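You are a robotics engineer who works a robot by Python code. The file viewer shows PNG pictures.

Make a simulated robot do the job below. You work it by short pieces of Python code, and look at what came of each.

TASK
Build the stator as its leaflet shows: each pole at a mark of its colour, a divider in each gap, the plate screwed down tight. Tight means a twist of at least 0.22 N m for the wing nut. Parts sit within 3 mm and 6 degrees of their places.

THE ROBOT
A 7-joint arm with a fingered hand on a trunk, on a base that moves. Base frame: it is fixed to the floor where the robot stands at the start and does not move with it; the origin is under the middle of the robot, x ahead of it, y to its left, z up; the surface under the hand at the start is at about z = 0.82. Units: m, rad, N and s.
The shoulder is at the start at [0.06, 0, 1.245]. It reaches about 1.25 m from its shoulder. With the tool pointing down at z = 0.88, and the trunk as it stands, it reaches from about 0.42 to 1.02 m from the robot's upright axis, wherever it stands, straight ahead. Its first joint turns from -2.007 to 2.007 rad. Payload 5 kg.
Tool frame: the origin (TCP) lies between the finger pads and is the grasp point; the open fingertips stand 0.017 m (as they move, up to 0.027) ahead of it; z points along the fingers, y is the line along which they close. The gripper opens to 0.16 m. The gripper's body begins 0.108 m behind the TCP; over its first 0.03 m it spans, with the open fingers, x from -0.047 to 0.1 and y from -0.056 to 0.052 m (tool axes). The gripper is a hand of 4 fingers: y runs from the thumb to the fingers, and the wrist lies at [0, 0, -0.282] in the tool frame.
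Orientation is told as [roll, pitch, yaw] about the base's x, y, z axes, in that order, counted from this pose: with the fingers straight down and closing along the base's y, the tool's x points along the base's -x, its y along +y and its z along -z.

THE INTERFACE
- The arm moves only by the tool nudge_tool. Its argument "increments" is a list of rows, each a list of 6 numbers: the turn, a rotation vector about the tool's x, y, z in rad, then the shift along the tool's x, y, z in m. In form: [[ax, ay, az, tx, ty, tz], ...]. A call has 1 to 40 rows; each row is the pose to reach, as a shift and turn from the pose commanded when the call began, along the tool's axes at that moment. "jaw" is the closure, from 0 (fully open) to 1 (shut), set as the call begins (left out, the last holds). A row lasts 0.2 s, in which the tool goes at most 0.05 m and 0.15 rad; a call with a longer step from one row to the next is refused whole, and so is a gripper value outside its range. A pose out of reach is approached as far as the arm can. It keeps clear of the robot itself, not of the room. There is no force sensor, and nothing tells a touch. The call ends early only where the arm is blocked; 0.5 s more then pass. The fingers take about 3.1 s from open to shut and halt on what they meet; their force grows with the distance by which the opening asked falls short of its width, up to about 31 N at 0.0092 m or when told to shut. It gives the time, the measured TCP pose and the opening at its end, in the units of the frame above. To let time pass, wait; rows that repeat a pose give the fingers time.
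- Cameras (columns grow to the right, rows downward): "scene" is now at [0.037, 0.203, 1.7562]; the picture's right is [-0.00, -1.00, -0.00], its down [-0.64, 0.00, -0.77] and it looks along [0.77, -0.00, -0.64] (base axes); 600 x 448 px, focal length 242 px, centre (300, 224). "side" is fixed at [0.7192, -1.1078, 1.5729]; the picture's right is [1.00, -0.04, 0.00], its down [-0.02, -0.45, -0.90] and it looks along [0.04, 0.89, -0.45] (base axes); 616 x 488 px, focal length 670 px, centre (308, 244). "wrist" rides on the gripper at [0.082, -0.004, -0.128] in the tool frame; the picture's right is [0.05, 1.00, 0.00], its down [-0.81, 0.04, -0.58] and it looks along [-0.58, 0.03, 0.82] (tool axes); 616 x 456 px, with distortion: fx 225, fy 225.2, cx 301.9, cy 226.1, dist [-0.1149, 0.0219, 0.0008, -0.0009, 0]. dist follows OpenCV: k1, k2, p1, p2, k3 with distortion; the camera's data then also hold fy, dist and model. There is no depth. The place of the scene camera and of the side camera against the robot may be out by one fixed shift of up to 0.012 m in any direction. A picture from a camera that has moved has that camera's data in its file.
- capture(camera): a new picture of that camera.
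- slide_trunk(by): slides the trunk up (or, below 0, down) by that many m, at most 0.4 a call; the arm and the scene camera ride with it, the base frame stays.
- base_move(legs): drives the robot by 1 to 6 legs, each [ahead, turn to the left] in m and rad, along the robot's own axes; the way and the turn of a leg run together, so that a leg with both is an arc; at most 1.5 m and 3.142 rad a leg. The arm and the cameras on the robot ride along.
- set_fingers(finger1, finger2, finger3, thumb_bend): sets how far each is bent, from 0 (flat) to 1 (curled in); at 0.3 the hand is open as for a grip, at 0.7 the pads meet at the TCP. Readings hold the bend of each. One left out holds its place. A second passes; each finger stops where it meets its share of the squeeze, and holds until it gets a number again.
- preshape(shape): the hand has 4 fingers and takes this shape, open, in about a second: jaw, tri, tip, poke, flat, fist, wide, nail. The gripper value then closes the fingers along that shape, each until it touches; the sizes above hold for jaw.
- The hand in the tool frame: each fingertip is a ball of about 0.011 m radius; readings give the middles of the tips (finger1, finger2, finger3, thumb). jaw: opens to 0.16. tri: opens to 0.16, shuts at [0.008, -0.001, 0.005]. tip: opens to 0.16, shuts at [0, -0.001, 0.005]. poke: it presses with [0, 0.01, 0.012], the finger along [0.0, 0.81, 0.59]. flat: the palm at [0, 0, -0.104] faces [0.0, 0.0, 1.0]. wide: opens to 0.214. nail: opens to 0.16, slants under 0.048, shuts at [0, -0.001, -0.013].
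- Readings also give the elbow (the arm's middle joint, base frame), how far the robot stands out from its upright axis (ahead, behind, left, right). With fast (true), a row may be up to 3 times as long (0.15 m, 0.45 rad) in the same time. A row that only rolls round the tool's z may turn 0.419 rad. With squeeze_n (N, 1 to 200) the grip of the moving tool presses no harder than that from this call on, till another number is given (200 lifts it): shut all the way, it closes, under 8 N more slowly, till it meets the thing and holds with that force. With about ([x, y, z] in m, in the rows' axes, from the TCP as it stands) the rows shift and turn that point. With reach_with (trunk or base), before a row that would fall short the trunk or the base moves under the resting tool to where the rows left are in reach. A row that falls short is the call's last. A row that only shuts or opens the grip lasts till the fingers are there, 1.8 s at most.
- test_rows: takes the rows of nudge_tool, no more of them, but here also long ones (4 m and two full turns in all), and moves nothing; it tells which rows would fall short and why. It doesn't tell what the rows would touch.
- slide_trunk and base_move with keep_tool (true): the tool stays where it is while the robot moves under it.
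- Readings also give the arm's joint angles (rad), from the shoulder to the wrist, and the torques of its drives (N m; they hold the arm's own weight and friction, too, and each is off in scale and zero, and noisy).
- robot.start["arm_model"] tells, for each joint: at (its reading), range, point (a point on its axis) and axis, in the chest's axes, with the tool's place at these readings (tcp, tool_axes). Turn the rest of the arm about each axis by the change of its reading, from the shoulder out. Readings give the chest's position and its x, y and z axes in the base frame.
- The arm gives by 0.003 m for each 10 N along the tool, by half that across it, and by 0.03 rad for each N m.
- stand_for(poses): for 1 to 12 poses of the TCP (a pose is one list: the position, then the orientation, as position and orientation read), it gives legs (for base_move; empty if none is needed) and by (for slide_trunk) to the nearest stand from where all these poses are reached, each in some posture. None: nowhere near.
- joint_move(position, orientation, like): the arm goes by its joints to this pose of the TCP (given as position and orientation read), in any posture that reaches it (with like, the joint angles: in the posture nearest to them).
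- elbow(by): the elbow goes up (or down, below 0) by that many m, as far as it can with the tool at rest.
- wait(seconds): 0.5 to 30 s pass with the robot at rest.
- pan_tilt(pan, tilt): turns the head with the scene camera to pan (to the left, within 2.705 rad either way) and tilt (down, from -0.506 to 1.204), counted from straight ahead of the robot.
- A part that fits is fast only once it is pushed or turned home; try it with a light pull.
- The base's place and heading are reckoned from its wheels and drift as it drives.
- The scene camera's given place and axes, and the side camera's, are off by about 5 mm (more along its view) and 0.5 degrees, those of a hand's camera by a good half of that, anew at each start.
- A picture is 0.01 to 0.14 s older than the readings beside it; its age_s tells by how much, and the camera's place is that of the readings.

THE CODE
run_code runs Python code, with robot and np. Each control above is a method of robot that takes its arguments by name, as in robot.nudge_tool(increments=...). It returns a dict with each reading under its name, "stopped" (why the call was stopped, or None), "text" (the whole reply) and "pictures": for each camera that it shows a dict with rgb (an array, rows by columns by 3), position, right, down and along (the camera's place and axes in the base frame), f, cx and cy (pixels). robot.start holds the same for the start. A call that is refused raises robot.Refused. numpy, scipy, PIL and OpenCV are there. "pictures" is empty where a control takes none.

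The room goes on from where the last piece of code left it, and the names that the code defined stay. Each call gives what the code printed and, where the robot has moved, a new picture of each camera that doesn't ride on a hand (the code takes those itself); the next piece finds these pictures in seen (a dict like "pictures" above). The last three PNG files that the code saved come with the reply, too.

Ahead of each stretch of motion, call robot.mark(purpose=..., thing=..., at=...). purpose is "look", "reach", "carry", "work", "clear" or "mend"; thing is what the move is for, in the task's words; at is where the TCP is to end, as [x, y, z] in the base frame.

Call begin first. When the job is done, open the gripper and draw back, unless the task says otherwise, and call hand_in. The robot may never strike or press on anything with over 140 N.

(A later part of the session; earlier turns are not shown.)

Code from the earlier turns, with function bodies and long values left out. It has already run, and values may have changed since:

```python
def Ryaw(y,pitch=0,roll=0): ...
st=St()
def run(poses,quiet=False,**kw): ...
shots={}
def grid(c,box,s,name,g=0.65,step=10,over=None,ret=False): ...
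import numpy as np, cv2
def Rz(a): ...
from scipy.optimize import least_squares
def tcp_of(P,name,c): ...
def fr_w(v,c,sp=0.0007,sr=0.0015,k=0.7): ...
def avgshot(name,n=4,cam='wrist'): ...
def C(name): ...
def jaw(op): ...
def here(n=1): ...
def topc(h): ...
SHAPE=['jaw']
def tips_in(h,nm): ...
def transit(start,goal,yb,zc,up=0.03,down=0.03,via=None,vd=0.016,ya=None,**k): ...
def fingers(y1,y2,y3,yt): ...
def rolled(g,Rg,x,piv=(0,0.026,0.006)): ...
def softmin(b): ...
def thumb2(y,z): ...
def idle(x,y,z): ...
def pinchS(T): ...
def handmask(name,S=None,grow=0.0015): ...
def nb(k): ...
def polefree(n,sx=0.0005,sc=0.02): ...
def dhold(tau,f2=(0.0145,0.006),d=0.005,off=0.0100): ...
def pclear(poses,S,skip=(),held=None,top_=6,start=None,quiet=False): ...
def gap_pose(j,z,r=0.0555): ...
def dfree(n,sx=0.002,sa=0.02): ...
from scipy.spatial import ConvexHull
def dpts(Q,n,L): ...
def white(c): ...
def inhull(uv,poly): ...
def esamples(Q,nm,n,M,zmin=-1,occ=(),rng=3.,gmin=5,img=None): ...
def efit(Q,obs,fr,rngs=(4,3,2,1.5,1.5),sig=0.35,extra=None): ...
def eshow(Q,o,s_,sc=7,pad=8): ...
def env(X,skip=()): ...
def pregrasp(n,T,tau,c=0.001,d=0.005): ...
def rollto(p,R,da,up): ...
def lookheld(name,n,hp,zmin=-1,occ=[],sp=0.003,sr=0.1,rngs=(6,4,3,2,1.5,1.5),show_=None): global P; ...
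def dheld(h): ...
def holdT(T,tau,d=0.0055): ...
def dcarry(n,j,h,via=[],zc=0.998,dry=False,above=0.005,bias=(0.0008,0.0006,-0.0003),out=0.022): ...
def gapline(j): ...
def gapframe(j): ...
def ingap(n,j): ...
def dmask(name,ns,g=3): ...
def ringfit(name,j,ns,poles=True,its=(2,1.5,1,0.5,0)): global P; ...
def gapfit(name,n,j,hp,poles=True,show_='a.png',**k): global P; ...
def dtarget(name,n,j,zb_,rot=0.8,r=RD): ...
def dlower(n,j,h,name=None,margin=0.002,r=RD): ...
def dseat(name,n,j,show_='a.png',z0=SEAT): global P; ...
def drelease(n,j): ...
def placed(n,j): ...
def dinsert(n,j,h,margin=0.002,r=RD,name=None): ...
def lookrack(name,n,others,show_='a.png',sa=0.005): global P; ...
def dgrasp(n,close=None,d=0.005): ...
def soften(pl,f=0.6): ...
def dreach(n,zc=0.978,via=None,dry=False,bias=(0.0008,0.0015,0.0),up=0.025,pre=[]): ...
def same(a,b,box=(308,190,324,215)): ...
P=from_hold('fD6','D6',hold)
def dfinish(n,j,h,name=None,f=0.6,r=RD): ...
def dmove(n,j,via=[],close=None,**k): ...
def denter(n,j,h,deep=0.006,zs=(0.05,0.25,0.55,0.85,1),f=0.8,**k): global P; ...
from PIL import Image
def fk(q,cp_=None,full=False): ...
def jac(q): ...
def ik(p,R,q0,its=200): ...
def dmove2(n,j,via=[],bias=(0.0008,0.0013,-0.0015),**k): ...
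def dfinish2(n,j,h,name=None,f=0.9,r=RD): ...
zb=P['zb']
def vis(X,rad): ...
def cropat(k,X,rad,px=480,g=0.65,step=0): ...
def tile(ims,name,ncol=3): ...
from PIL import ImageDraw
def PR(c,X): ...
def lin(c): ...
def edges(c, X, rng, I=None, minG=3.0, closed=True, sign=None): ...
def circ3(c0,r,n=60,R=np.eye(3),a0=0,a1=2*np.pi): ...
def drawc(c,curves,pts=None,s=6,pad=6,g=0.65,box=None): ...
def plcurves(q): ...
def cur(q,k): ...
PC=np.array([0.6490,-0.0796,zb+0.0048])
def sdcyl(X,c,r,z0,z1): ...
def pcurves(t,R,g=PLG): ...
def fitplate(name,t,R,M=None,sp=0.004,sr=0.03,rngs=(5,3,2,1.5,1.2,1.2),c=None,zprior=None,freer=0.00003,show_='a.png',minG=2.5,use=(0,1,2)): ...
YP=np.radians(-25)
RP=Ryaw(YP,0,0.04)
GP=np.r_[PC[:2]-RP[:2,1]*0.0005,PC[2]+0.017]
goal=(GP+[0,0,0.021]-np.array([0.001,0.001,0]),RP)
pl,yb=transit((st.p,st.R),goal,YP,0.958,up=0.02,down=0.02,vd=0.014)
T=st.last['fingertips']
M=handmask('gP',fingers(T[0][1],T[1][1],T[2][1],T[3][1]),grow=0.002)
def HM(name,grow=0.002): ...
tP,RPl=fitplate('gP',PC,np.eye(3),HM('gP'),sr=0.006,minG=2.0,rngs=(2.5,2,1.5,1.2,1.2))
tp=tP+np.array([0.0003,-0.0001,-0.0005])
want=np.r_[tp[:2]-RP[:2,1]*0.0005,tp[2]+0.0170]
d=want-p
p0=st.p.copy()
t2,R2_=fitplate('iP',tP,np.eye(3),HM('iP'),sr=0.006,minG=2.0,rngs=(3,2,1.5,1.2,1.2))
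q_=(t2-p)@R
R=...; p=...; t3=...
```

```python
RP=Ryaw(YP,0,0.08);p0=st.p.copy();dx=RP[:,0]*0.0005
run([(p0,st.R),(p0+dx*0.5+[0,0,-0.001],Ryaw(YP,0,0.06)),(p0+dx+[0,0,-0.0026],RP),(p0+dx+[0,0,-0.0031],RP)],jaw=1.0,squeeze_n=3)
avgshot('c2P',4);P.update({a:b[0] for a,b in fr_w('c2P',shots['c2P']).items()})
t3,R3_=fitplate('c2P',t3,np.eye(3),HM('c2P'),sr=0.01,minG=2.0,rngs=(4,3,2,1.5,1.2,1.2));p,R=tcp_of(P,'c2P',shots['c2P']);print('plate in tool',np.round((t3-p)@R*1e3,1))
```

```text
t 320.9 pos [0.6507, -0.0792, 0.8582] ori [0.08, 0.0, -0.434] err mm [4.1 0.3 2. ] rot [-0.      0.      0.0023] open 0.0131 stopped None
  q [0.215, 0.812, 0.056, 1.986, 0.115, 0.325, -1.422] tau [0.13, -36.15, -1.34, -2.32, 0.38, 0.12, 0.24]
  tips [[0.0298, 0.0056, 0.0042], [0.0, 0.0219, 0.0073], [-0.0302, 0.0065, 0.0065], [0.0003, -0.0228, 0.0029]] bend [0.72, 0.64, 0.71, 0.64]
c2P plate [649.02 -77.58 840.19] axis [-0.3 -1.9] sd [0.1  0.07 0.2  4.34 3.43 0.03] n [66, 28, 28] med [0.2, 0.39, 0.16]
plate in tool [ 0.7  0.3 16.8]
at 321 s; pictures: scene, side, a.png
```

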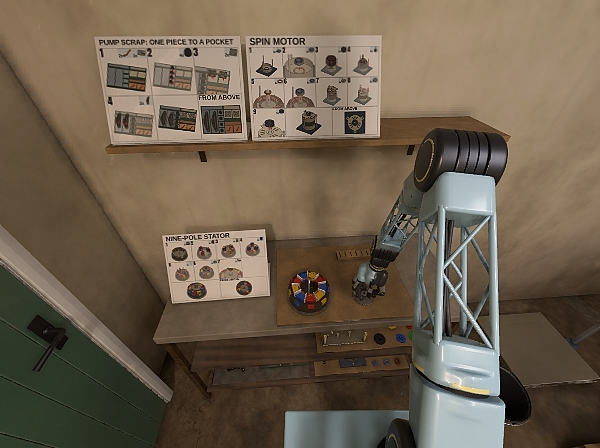

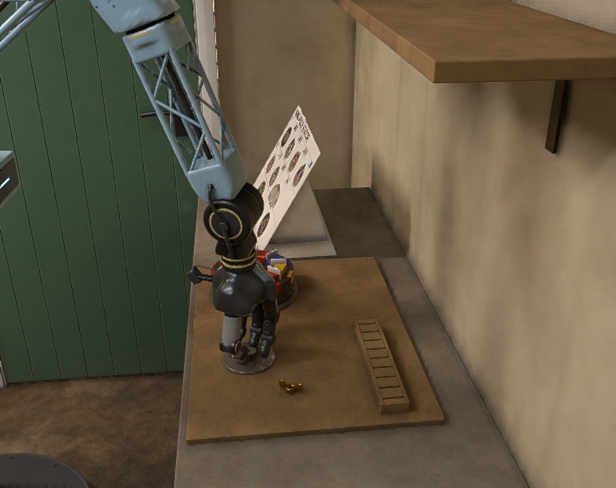

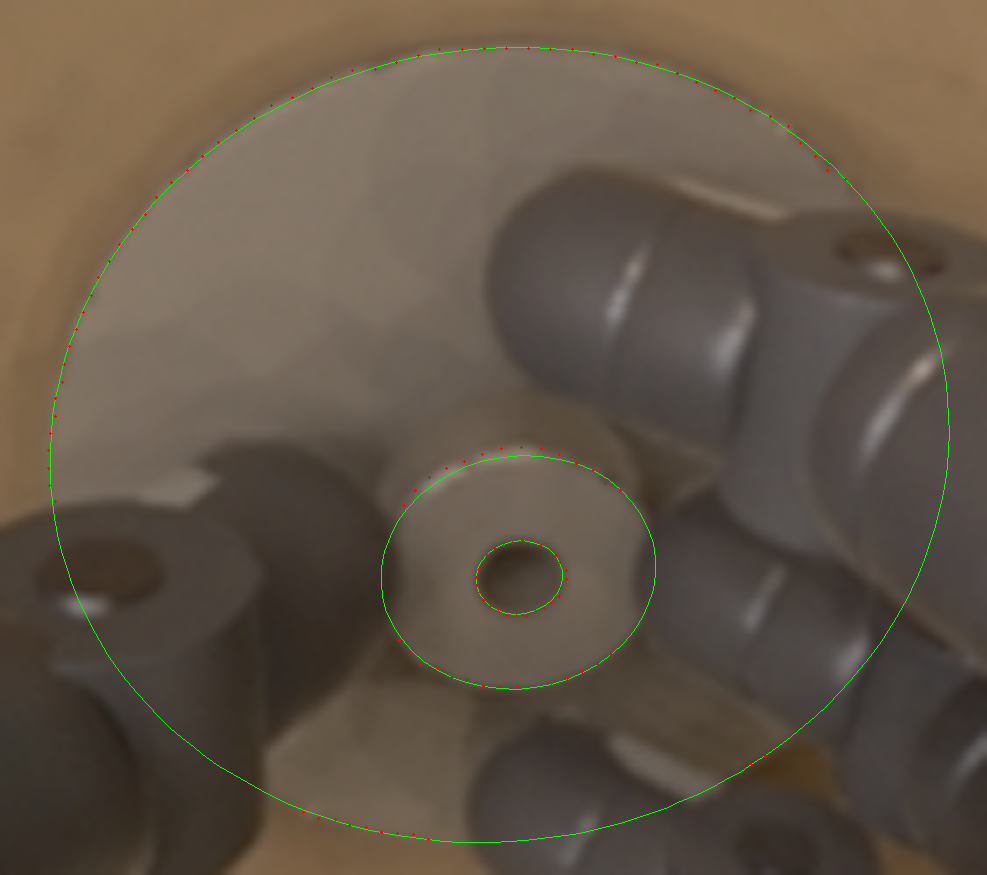

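```python
hP=((t3-p)@R,R.T@R3_)
def heldplate(name,h,show_='a.png',**k):
    P.update({a:b[0] for a,b in fr_w(name,shots[name]).items()}) if 'v_'+name+'.x' not in P else None
    p,R=tcp_of(P,name,shots[name]);t,Rp=fitplate(name,p+R@h[0],R@h[1],HM(name),sr=0.05,minG=2.0,rngs=k.pop('rngs',(4,3,2,1.5,1.2,1.2)),show_=show_,**k)
    h2=((t-p)@R,R.T@Rp);print('  in tool',np.round(h2[0]*1e3,2),'axis',np.round(h2[1][:,2],4),'tips',shots[name]['rd']['fingertips'][1::2]);return h2,t,Rp
robot.mark(purpose='carry',thing='plate',at=[P['ring.x'],P['ring.y'],0.937])
p0=st.p.copy();run(here(3)+[(p0+[0,0,z],st.R) for z in (0.002,0.006,0.011)],jaw=1.0,squeeze_n=15)
avgshot('lP',6);h1,t4,R4=heldplate('lP',hP)
```

```text
t 322.6 pos [0.6478, -0.0791, 0.8666] ori [0.08, 0.002, -0.434] err mm [ 1.2  0.4 -0.6] rot [0.0008 0.0018 0.0023] open 0.0091 stopped None
  q [0.218, 0.794, 0.056, 1.993, 0.113, 0.337, -1.421] tau [-2.59, -38.75, -1.39, -4.96, 0.3, -0.24, 0.31]
  tips [[0.03, 0.0011, 0.0027], [-0.0001, 0.0129, 0.0045], [-0.0294, 0.0012, 0.0026], [0.0, -0.0156, 0.0017]] bend [0.74, 0.69, 0.73, 0.66]
lP plate [646.64 -80.43 840.07] axis [-17.4  -9.4] sd [0.1  0.08 0.3  7.05 6.29 0.03] n [63, 6, 11] med [0.17, 0.64, 0.22]
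  in tool [ 0.8  -3.56 26.21] axis [ 0.0125  0.0643 -0.9979] tips [[-0.0001, 0.0129, 0.0045], [0.0, -0.0156, 0.0017]]
at 323 s; pictures: scene, side, a.png
```

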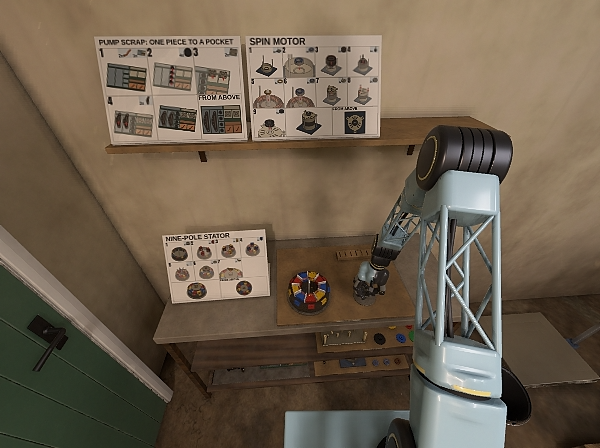

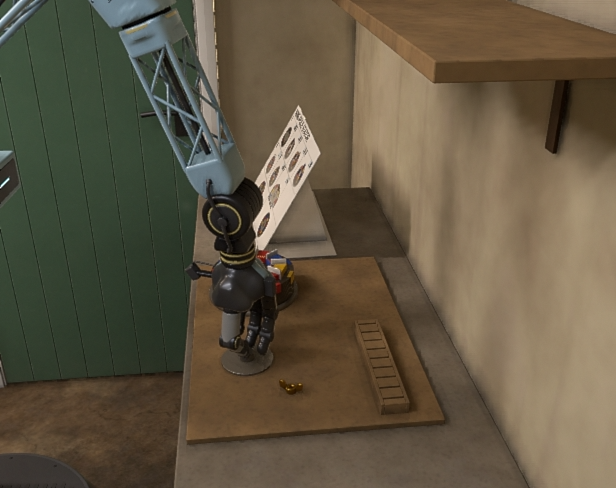

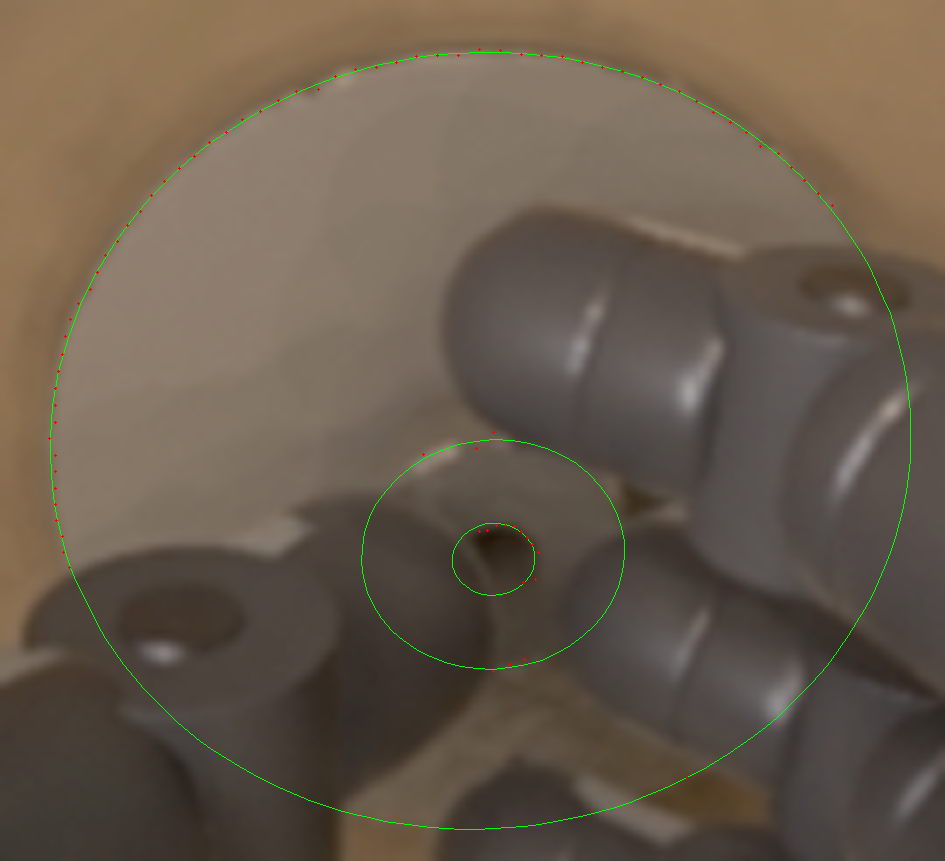

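```python
print({k:round(float(v),4) for k,v in P.items() if k.split('.')[0] in ('p','d','e')})
for k in ['eR1','fR1','eR3','fR3','eY2','fY2','eB1','fB1','eB3','fB3','eB2','fB2']:
    print(k,shots[k]['rd']['time_s'],end='; ')
print()
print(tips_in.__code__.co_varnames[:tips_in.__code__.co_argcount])
avgshot('side8',10,'side')
tile([np.array(grid(shots[k_],(255,165,375,265),6,None,step=0,ret=True)) for k_ in ('iP','cP','c2P','lP','eB2','fB2')],'a.png',2)
tile([np.array(grid(shots['side8'],(205,290,305,385),9,None,step=0,ret=True))],'b.png',1)
print(st.last['text'])
```

```text
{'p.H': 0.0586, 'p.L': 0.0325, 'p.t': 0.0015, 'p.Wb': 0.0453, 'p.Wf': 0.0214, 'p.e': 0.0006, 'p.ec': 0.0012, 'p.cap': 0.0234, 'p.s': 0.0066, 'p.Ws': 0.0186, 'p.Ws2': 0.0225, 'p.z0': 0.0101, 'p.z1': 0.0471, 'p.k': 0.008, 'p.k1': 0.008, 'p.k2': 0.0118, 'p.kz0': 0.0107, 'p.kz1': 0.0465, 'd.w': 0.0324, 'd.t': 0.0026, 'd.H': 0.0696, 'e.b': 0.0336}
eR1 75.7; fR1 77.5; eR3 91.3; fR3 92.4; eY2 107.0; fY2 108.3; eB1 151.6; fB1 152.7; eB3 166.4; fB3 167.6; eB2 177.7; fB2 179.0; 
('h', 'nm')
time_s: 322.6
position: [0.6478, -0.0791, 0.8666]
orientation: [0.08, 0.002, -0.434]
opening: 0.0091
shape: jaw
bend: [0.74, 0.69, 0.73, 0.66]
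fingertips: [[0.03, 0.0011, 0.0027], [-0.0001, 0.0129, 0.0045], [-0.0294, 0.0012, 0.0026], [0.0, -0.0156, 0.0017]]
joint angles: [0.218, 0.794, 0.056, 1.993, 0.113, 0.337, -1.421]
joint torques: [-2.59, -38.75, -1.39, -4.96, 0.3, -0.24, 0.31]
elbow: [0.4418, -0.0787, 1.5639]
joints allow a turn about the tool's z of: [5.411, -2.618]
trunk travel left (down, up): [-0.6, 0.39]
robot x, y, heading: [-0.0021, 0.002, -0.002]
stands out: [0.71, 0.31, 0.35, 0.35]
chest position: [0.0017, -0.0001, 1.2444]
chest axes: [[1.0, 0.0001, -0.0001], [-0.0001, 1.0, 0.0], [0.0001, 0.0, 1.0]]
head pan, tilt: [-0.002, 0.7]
at 323 s; pictures: a.png, b.png
```

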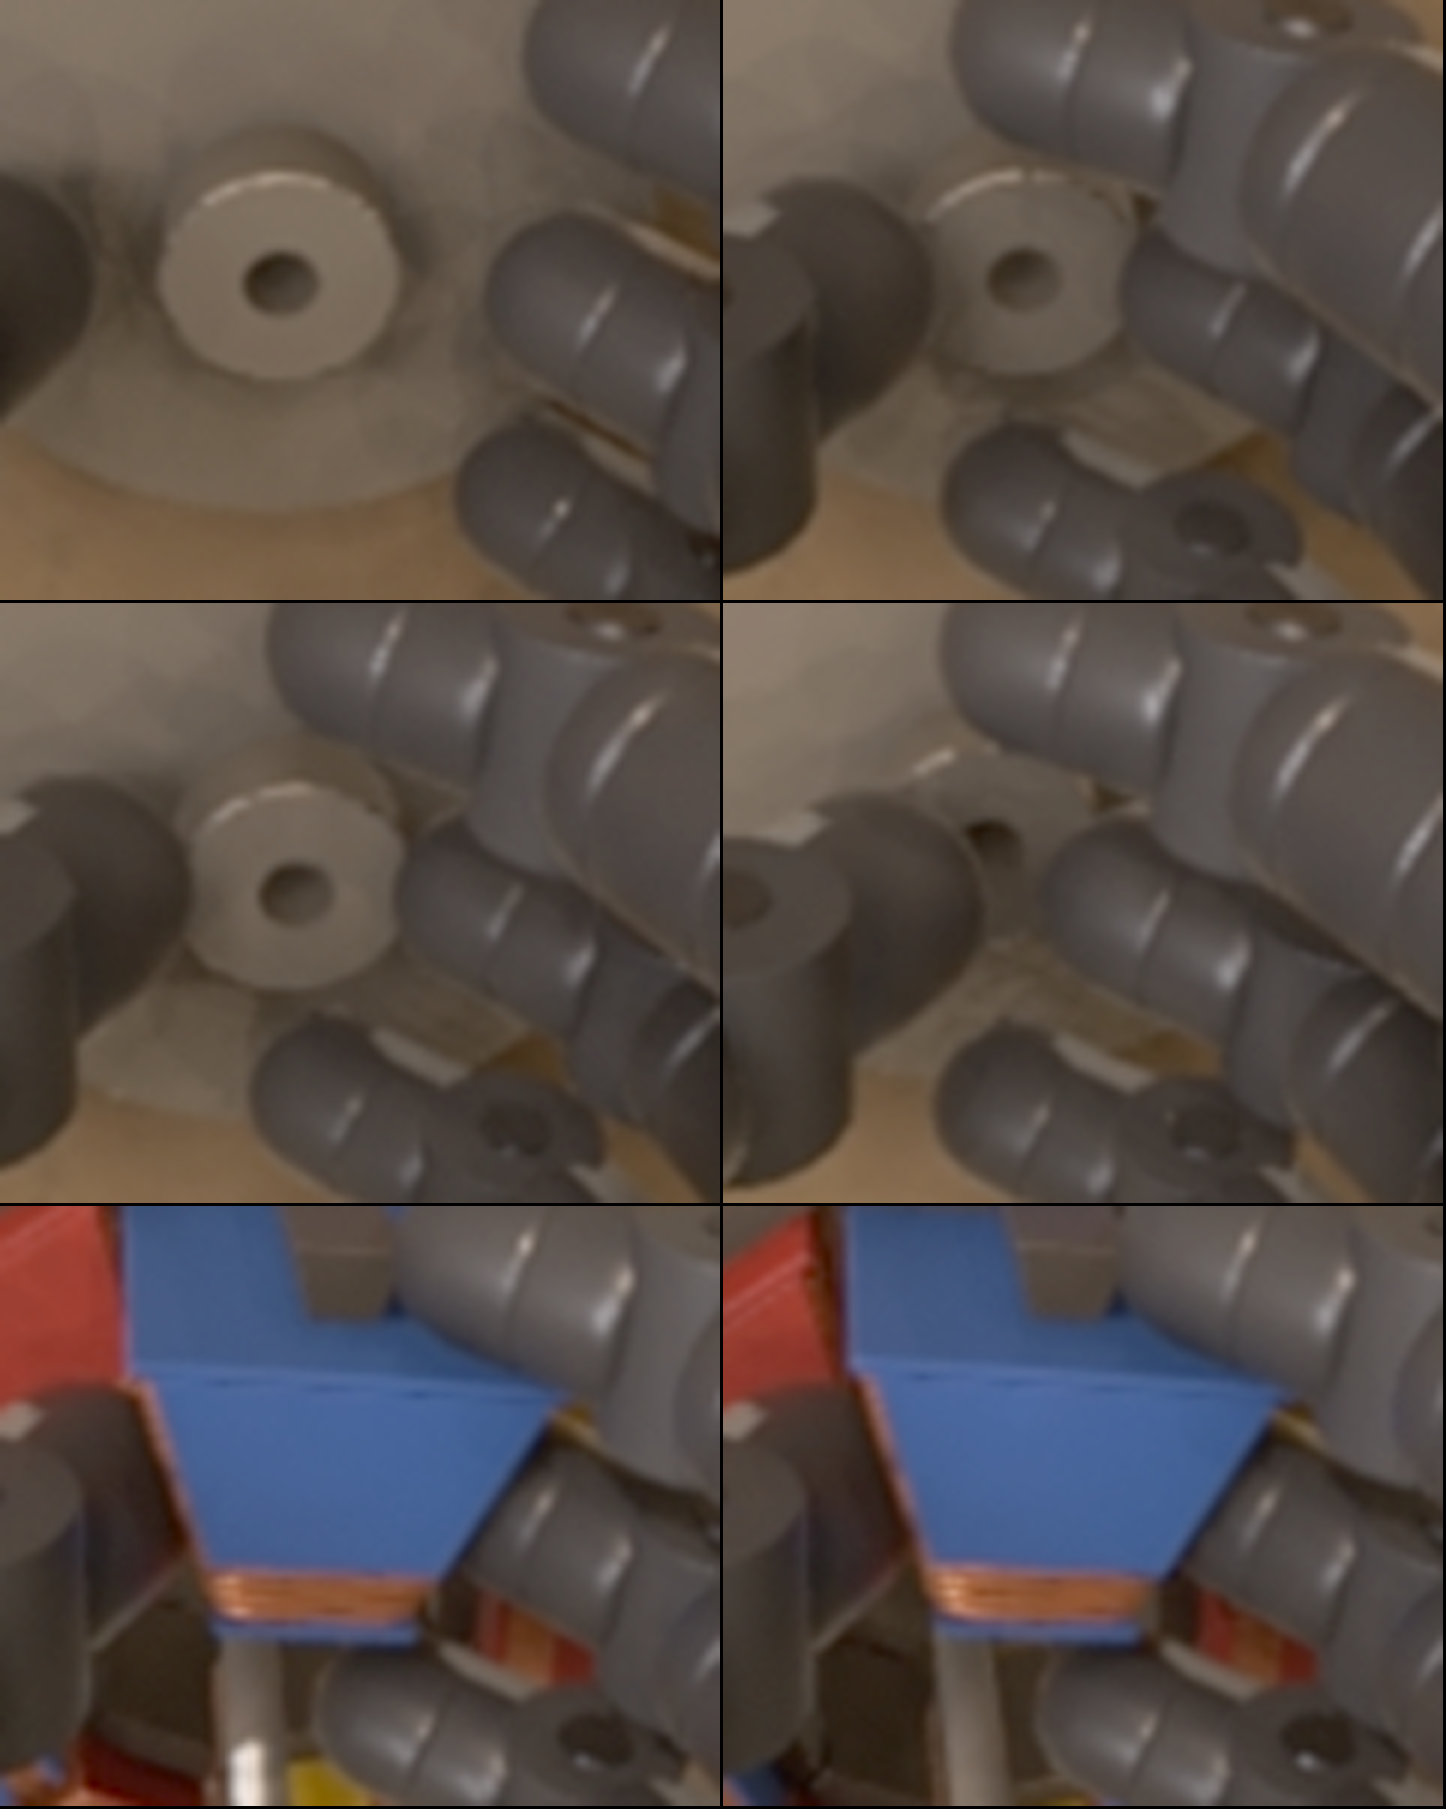

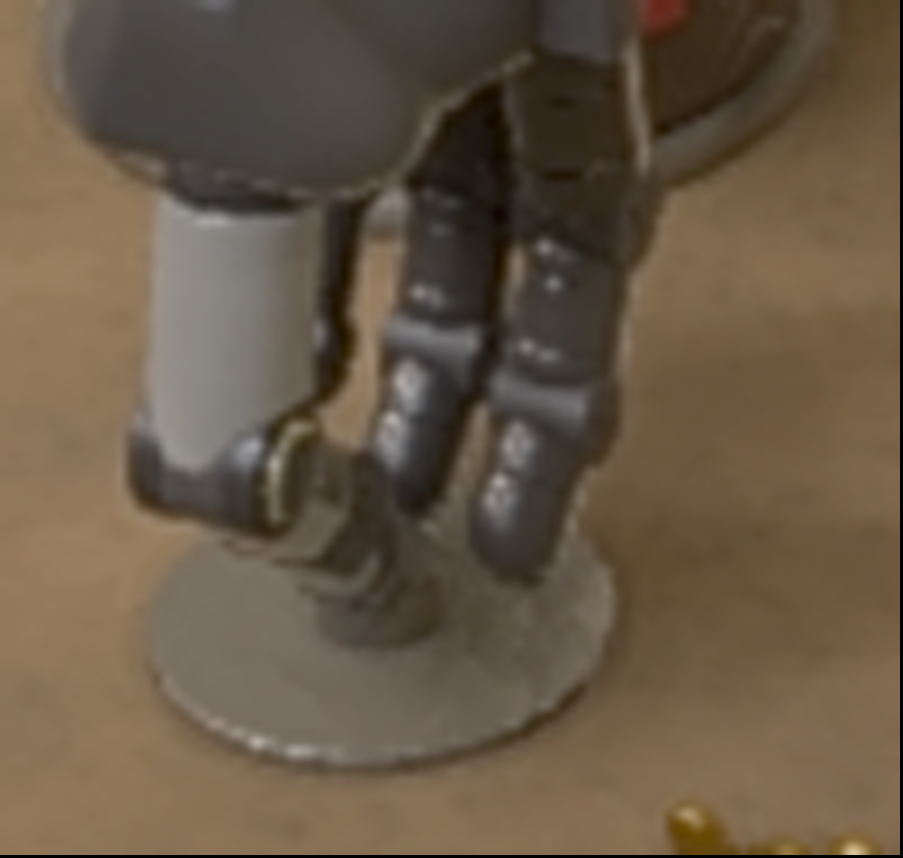

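```python
for k in ['g1','g1c','g1d','i1','g2','g2c','l1','l2','l3','l4','g3','i2','m1']:
    rd=shots[k].get('rd')
    if isinstance(rd,dict) and 'fingertips' in rd: print(k,rd['time_s'],rd.get('shape'),rd.get('opening'),rd['bend'],rd['fingertips'])
    else: print(k,rd)
tile([np.array(grid(shots[k_],(225,150,405,300),4,None,step=0,ret=True)) for k_ in ('g1','g1c','g1d','g2c','l1','l2')],'a.png',2)
```

```text
g1 16.7 tip 0.0509 [0.01, 0.58, 0.01, 0.57] [[0.0302, 0.1236, -0.0138], [0.0001, 0.0351, 0.0061], [-0.03, 0.1239, -0.0142], [-0.0008, -0.0381, 0.0041]]
g1c 18.9 tip 0.0282 [0.2, 0.63, 0.21, 0.63] [[0.0301, 0.1028, 0.0005], [0.0001, 0.0238, 0.0058], [-0.0303, 0.1015, 0.002], [0.001, -0.0276, 0.0041]]
g1d 18.9 tip 0.0282 [0.2, 0.63, 0.21, 0.63] [[0.0301, 0.1028, 0.0005], [0.0001, 0.0238, 0.0058], [-0.0303, 0.1015, 0.002], [0.001, -0.0276, 0.0041]]
i1 22.4 tip 0.0001 [0.25, 0.71, 0.27, 0.7] [[0.0295, 0.0969, 0.0037], [-0.0008, 0.0073, 0.0065], [-0.0293, 0.0942, 0.0041], [0.0003, -0.0101, 0.0035]]
g2 25.3 tip 0.0468 [0.0, 0.58, 0.01, 0.58] [[0.0301, 0.1254, -0.0149], [-0.0003, 0.0335, 0.0069], [-0.0304, 0.1252, -0.0153], [0.0, -0.0374, 0.0043]]
g2c 26.6 tip 0.03 [0.13, 0.64, 0.13, 0.62] [[0.0301, 0.1117, -0.0034], [0.0002, 0.0224, 0.0055], [-0.0303, 0.1111, -0.0042], [0.0004, -0.0274, 0.003]]
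l1 27.9 tip 0.0289 [0.25, 0.64, 0.28, 0.63] [[0.0302, 0.0955, 0.0042], [0.0002, 0.0224, 0.0055], [-0.0301, 0.0936, 0.0038], [-0.0005, -0.0255, 0.0033]]
l2 28.4 tip 0.0282 [0.27, 0.65, 0.28, 0.63] [[0.0297, 0.0944, 0.0044], [-0.0001, 0.0224, 0.0056], [-0.0301, 0.0936, 0.0038], [-0.0005, -0.0255, 0.0033]]
l3 29.3 tip 0.0272 [0.27, 0.65, 0.27, 0.63] [[0.0289, 0.0936, 0.0046], [-0.0005, 0.0219, 0.0046], [-0.0306, 0.0945, 0.0045], [-0.0008, -0.0257, 0.0025]]
l4 31.1 tip 0.026 [0.27, 0.65, 0.27, 0.63] [[0.0289, 0.0936, 0.0046], [-0.0005, 0.0219, 0.0046], [-0.0306, 0.0945, 0.0045], [0.0007, -0.0236, 0.0028]]
g3 33.2 tip 0.0511 [0.02, 0.57, 0.01, 0.57] [[0.0304, 0.1229, -0.0129], [0.0, 0.0363, 0.0074], [-0.0295, 0.125, -0.0148], [0.0003, -0.0388, 0.004]]
i2 36.9 tip 0.0001 [0.21, 0.71, 0.22, 0.7] [[0.0296, 0.1023, 0.0021], [0.0001, 0.0072, 0.0061], [-0.0301, 0.1009, 0.0006], [-0.0002, -0.0091, 0.0021]]
m1 39.7 tip 0.0001 [0.27, 0.71, 0.27, 0.7] [[0.0301, 0.0948, 0.0049], [0.0001, 0.0072, 0.0061], [-0.0306, 0.0958, 0.0047], [-0.0002, -0.0091, 0.0021]]
at 323 s; pictures: a.png
```

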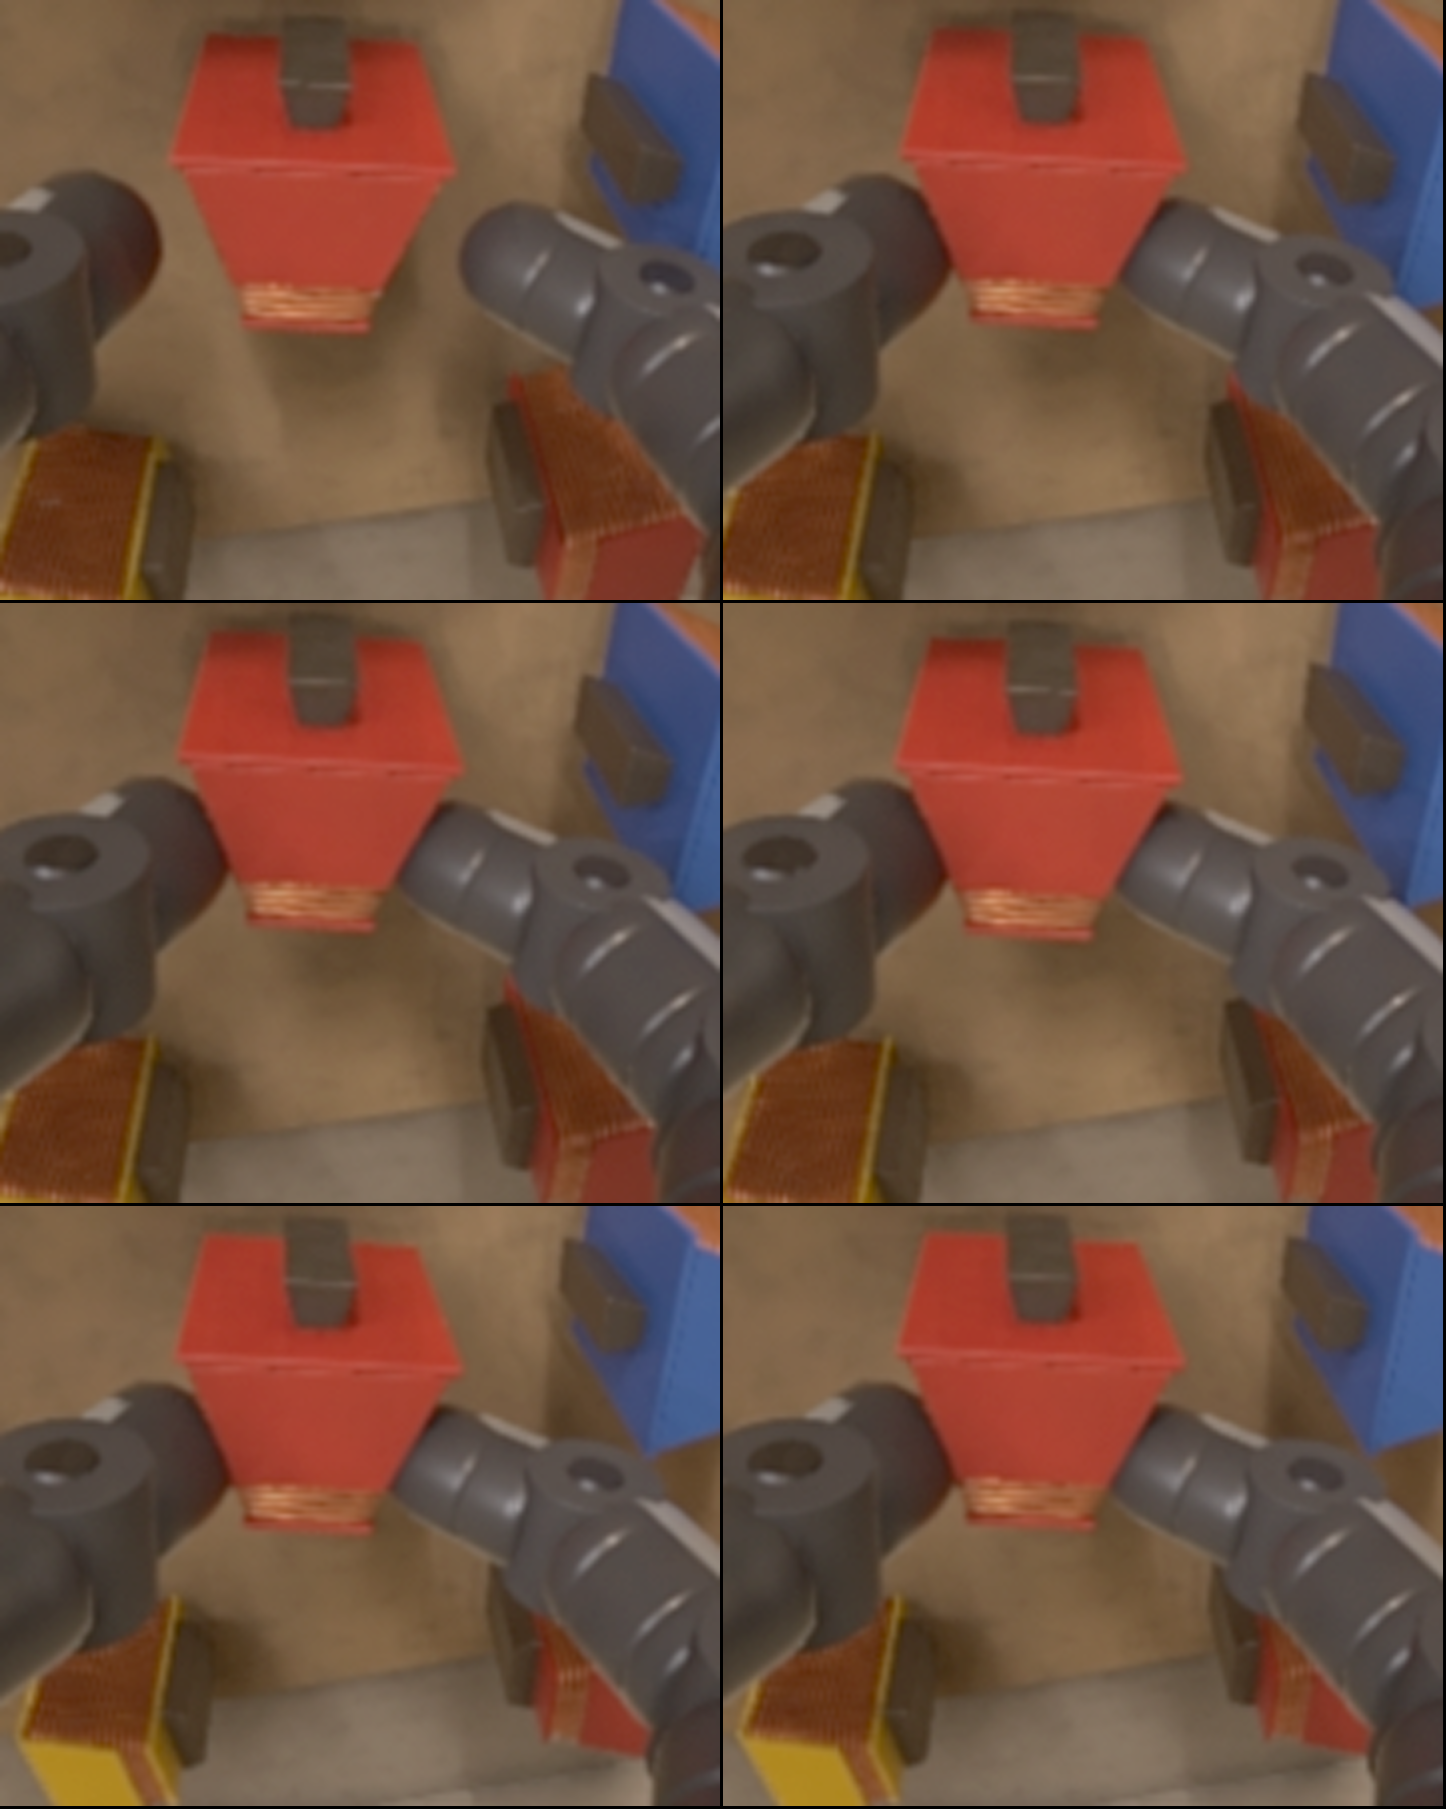

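```python
NUT=dict(x=0.730,y=-0.176,a=np.radians(-18),rb=0.0085,rt=0.0075,h=0.011,rh=0.0035,w0=0.010,w1=0.021,z0=0.005,z1=0.021,th=0.004)
def nutcurves(q,t=None,R=None):
    t=np.array([q['x'],q['y'],zb]) if t is None else t;R=Rz(q['a']) if R is None else R;cl=lambda X:np.vstack([X,X[:1]]);o=[cl(circ3(t,q['rb'],32,R)),cl(circ3(t+R[:,2]*q['h'],q['rt'],32,R)),cl(circ3(t+R[:,2]*q['h'],q['rh'],24,R))]
    for s in (1,-1): o.append(cl(np.array([[s*q['rt'],0,q['z0']],[s*q['w1'],0,q['z0']+0.004],[s*q['w1'],0,q['z1']],[s*q['w0'],0,q['z1']],[s*q['rt'],0,q['h']]])@R.T+t))
    return o
P.update({a:b[0] for a,b in fr_w('gP',shots['gP']).items()})
ims=[]
cs={k:C(k) for k in ['gY2','p1','gR3','gB2','side0','sD3','lD3','sD1','lD1']};cs['side0']=dict(cs['side0']);cs['side0']['rgb']=shots['side7']['rgb']
for k,c in cs.items():
    u=PR(c,[[NUT['x'],NUT['y'],zb+0.01]])[0];r=int(0.032*c['f']/np.linalg.norm(np.array([NUT['x'],NUT['y'],zb])-c['position']))+1
    im=Image.fromarray(drawc(c,nutcurves(NUT),s=int(480/2/r),box=(int(u[0])-r,int(u[1])-r,int(u[0])+r,int(u[1])+r)));ImageDraw.Draw(im).text((2,2),k,fill=(255,255,0));ims.append(np.array(im))
tile(ims,'a.png',3)
```

```text
at 323 s; pictures: a.png
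```

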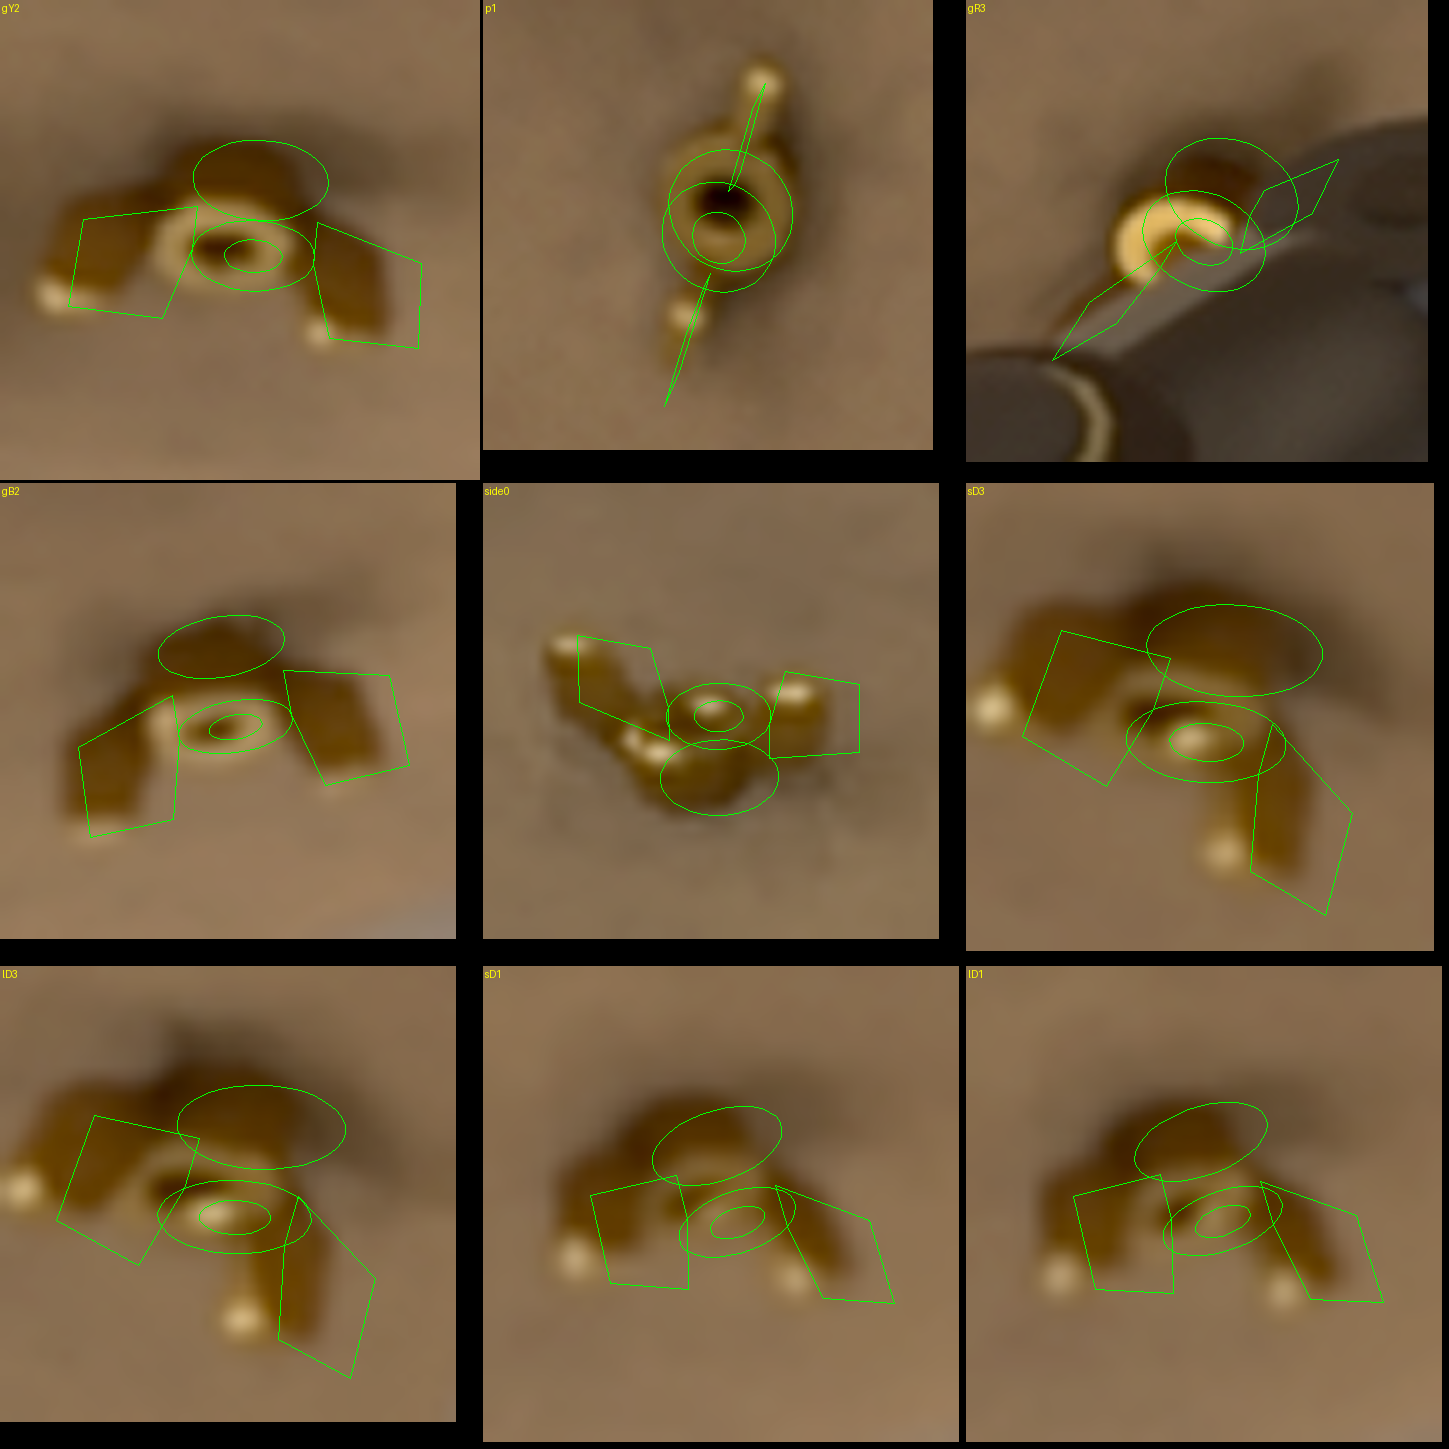

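```python
def nutparts(q):
    a=np.linspace(0,2*np.pi,24,endpoint=False)
    hub=np.vstack([np.c_[q['rb']*np.cos(a),q['rb']*np.sin(a),0*a],np.c_[q['rt']*np.cos(a),q['rt']*np.sin(a),0*a+q['h']]])
    o=[hub]
    for s in (1,-1):
        W=np.array([[q['rt']-0.001,q['z0']],[q['w2'],q['z2']],[q['w1'],q['z3']],[q['w1']-0.002,q['z1']],[q['w0'],q['z1']],[q['rt']-0.001,q['h']]])
        o.append(np.vstack([np.c_[s*W[:,0],0*W[:,0]+e*q['th']/2,W[:,1]] for e in (1,-1)]))
    return o
def hullsd(U,G):
    h=ConvexHull(U);return (G@h.equations[:,:2].T+h.equations[:,2]).max(-1)
def nutsil(c,parts,t,R,G,sig=0.75):
    d=np.min([hullsd(PR(c,X@R.T+t),G) for X in parts],0);return 1/(1+np.exp(np.clip(d/sig*1.7,-30,30)))
def yel(rgb):
    I=rgb.astype(float);return (I[...,0]+I[...,1])/2/(I[...,2]+25)
def goldness(rgb):
    I=rgb.astype(float);return 1-I[...,2]/((I[...,0]+I[...,1])/2+1)
NUT=dict(x=0.7265,y=-0.1755,a=np.radians(-18),rb=0.0085,rt=0.0085,h=0.0095,w0=0.013,w1=0.020,w2=0.017,z0=0.003,z2=0.008,z3=0.017,z1=0.021,th=0.004)
vs=['gY2','p1','gB2','side0','sD3','lD3','sD1','lD1'];D={}
for k in vs:
    c=cs[k];u=PR(c,[[NUT['x'],NUT['y'],zb+0.01]])[0];r=int(0.030*c['f']/np.linalg.norm(np.array([NUT['x'],NUT['y'],zb])-c['position']))+2
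    xs=np.arange(int(u[0])-r,int(u[0])+r+1);ys=np.arange(int(u[1])-r,int(u[1])+r+1);G=np.stack(np.meshgrid(xs,ys),-1).astype(float)
    g=goldness(c['rgb'][ys[0]:ys[-1]+1,xs[0]:xs[-1]+1]);L=c['rgb'][ys[0]:ys[-1]+1,xs[0]:xs[-1]+1].astype(float).mean(-1)
    bg=np.median(g);fg=np.percentile(g,97);w=(L<np.median(L)*1.05+3)
    D[k]=(G,np.clip((g-bg)/(fg-bg),-0.2,1.0),w,(xs[0],ys[0],xs[-1]+1,ys[-1]+1))
names=list(NUT)+[k+a for k in vs for a in 'uv'];x0=np.array([NUT.get(n,0.) for n in names]);sg=np.array([{'x':.005,'y':.005,'a':.2}.get(n,0.002 if n in NUT else 0.8) for n in names])
def res(v):
    z=dict(zip(names,v));parts=nutparts(z);t=np.array([z['x'],z['y'],zb]);R=Rz(z['a']);r=[]
    for k in vs:
        G,o,w,_=D[k];m=nutsil(cs[k],parts,t,R,G+[z[k+'u'],z[k+'v']]);e=m-o
        r.append((np.where((e>0)&(m>0.8),0.25,1)*e*np.where(w|(e<0),1,0.15)).ravel()/0.25)
    return np.r_[np.concatenate(r),(v-x0)/sg]
s=least_squares(res,x0,x_scale=sg,loss='soft_l1',diff_step=None,max_nfev=25);z=dict(zip(names,s.x));sd=np.sqrt(np.diag(np.linalg.inv(s.jac.T@s.jac)))
print({n:(round(z[n]*(57.3 if n=='a' else 1e3 if n in NUT else 1),2),round(d*(57.3 if n=='a' else 1e3 if n in NUT else 1),2)) for n,d in zip(names,sd)})
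NUT={n:float(z[n]) for n in NUT}
def nutdraw(c,q,t,R,box,s,off=(0,0)):
    im=Image.fromarray(np.array(grid(c,box,s,None,step=0,ret=True))[...,:3]);d=ImageDraw.Draw(im)
    for X in nutparts(q):
        U=PR(c,X@R.T+t)-off;h=ConvexHull(U);V=U[np.r_[h.vertices,h.vertices[0]]];d.line([((a-box[0]+0.5)*s,(b-box[1]+0.5)*s) for a,b in V],fill=(0,255,0))
    for r_ in (q['rt'],0.004):
        U=PR(c,circ3(t+R[:,2]*q['h'],r_,25,R,a1=2*np.pi*25/24))-off;d.line([((a-box[0]+0.5)*s,(b-box[1]+0.5)*s) for a,b in U],fill=(0,255,255))
    return np.array(im)
tile([nutdraw(cs[k],NUT,np.array([NUT['x'],NUT['y'],zb]),Rz(NUT['a']),D[k][3],int(440/(D[k][3][2]-D[k][3][0])),(z[k+'u'],z[k+'v'])) for k in vs],'a.png',4)
```

```text
{'x': (np.float64(725.22), np.float64(0.52)), 'y': (np.float64(-175.82), np.float64(0.74)), 'a': (np.float64(-21.14), np.float64(0.27)), 'rb': (np.float64(9.48), np.float64(0.13)), 'rt': (np.float64(9.74), np.float64(0.12)), 'h': (np.float64(7.66), np.float64(0.2)), 'w0': (np.float64(11.97), np.float64(0.18)), 'w1': (np.float64(20.6), np.float64(0.13)), 'w2': (np.float64(19.02), np.float64(0.18)), 'z0': (np.float64(2.48), np.float64(0.33)), 'z2': (np.float64(8.05), np.float64(0.24)), 'z3': (np.float64(17.13), np.float64(0.24)), 'z1': (np.float64(17.69), np.float64(0.19)), 'th': (np.float64(4.72), np.float64(0.17)), 'gY2u': (np.float64(-0.68), np.float64(0.47)), 'gY2v': (np.float64(0.09), np.float64(0.36)), 'p1u': (np.float64(-1.22), np.float64(0.61)), 'p1v': (np.float64(-1.21), np.float64(0.44)), 'gB2u': (np.float64(-1.15), np.float64(0.42)), 'gB2v': (np.float64(0.04), np.float64(0.2)), 'side0u': (np.float64(-0.28), np.float64(0.32)), 'side0v': (np.float64(0.52), np.float64(0.29)), 'sD3u': (np.float64(-0.08), np.float64(0.41)), 'sD3v': (np.float64(-0.11), np.float64(0.33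)), 'lD3u': (np.float64(0.51), np.float64(0.43)), 'lD3v': (np.float64(0.26), np.float64(0.33)), 'sD1u': (np.float64(0.21), np.float64(0.29)), 'sD1v': (np.float64(0.93), np.float64(0.26)), 'lD1u': (np.float64(0.01), np.float64(0.29)), 'lD1v': (np.float64(0.34), np.float64(0.25))}
at 323 s; pictures: a.png
```

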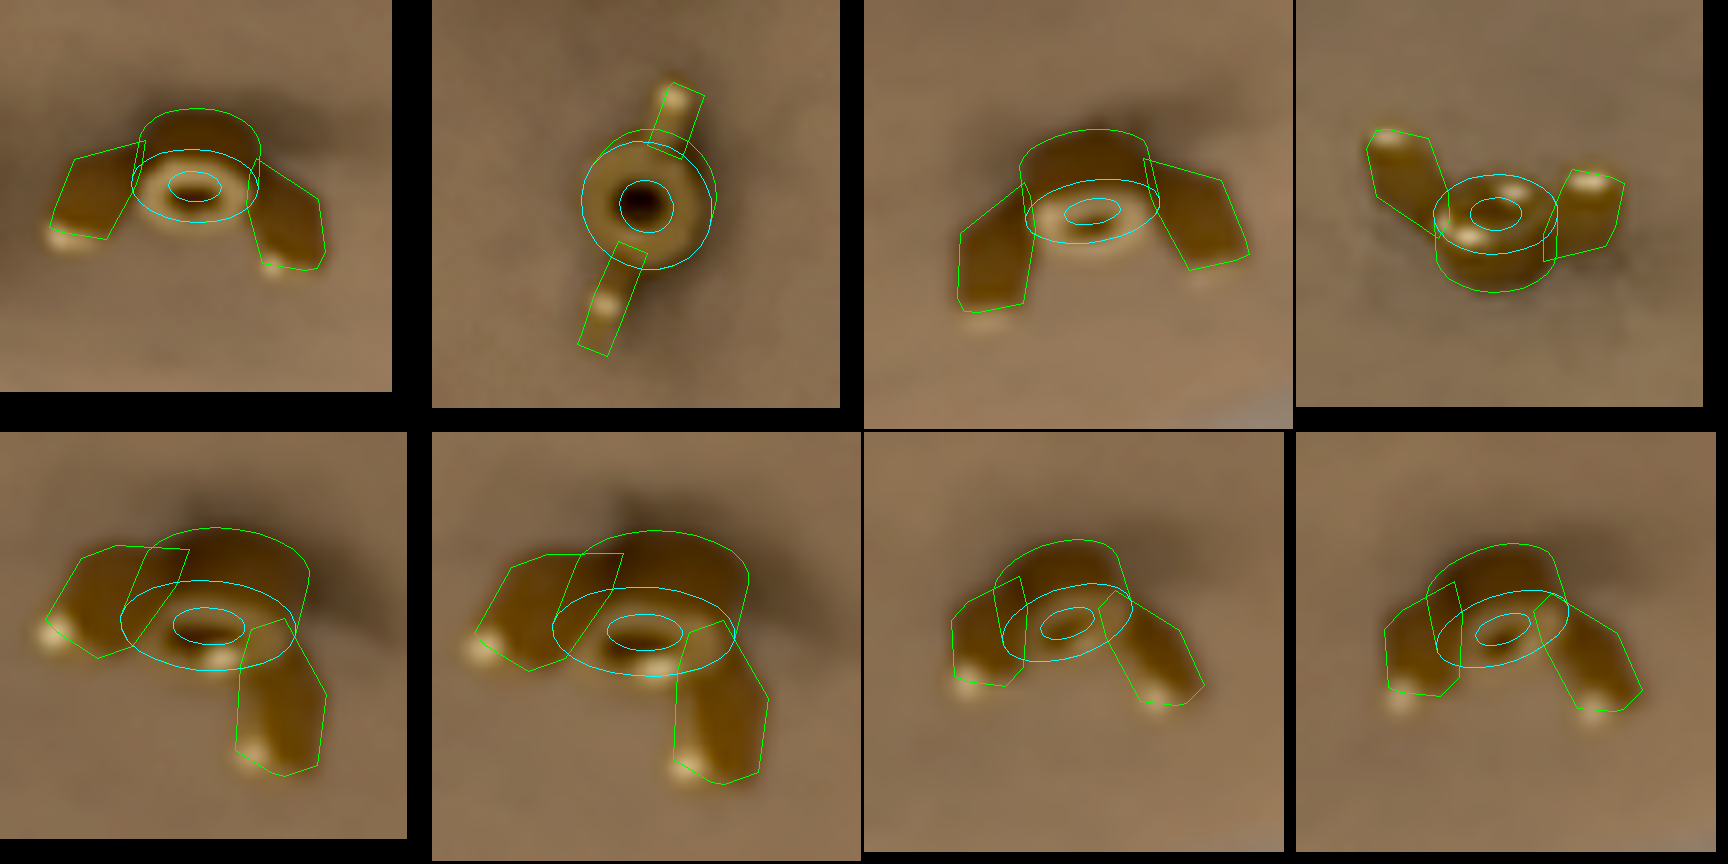

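```python
PC=np.array([0.6468,-0.0803,zb+0.0048]);RP=Ryaw(YP,0,0.05)
GP=np.r_[PC[:2]+RP[:2,1]*0.0003,PC[2]+0.015]
robot.mark(purpose='mend',thing='plate',at=[float(a) for a in GP])
p0=st.p.copy();run([(p0+[0,0,0.005],Ryaw(YP,0,0.07)),(np.r_[GP[:2]-[0.0012,0.0003],p0[2]+0.011],RP)],quiet=True,jaw=0.7,squeeze_n=200)
st.last=robot.preshape(shape='tip');SHAPE[0]='tip'
p0=st.p.copy();run([(p0+[0,0,-0.004*k/10],RP) for k in range(1,11)],jaw=jaw(0.042))
avgshot('g2P',6);P.update({a:b[0] for a,b in fr_w('g2P',shots['g2P']).items()})
tP,RPl=fitplate('g2P',PC,np.eye(3),HM('g2P'),sr=0.006,minG=2.0,rngs=(4,3,2,1.5,1.2,1.2))
p,R=tcp_of(P,'g2P',shots['g2P']);print('tcp',np.round(p*1e3,1),'plate in tool',np.round((tP-p)@R*1e3,1),'cmd',st.p)
```

```text
t 328.9 pos [0.6463, -0.0802, 0.8723] ori [0.057, -0.001, -0.435] err mm [ 0.6  0.1 -1.9] rot [ 0.0059 -0.0039  0.0013] open 0.043 stopped None
  q [0.183, 0.782, 0.026, 1.993, 0.101, 0.353, -1.395] tau [-1.8, -39.48, -1.82, -4.95, 0.54, -0.5, 0.22]
  tips [[0.0304, 0.1219, -0.0118], [-0.0001, 0.031, 0.0063], [-0.03, 0.1221, -0.012], [-0.0005, -0.0342, 0.0042]] bend [0.03, 0.6, 0.03, 0.59]
g2P plate [646.02 -79.11 840.99] axis [-1.9  8.6] sd [0.08 0.05 0.18 3.03 2.69 0.03] n [114, 48, 28] med [0.17, 0.33, 0.21]
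tcp [646.4 -79.9 873. ] plate in tool [ 0.7 -1.2 32. ] cmd [ 0.6457 -0.0803  0.8742]
at 329 s; pictures: scene, side, a.png
```

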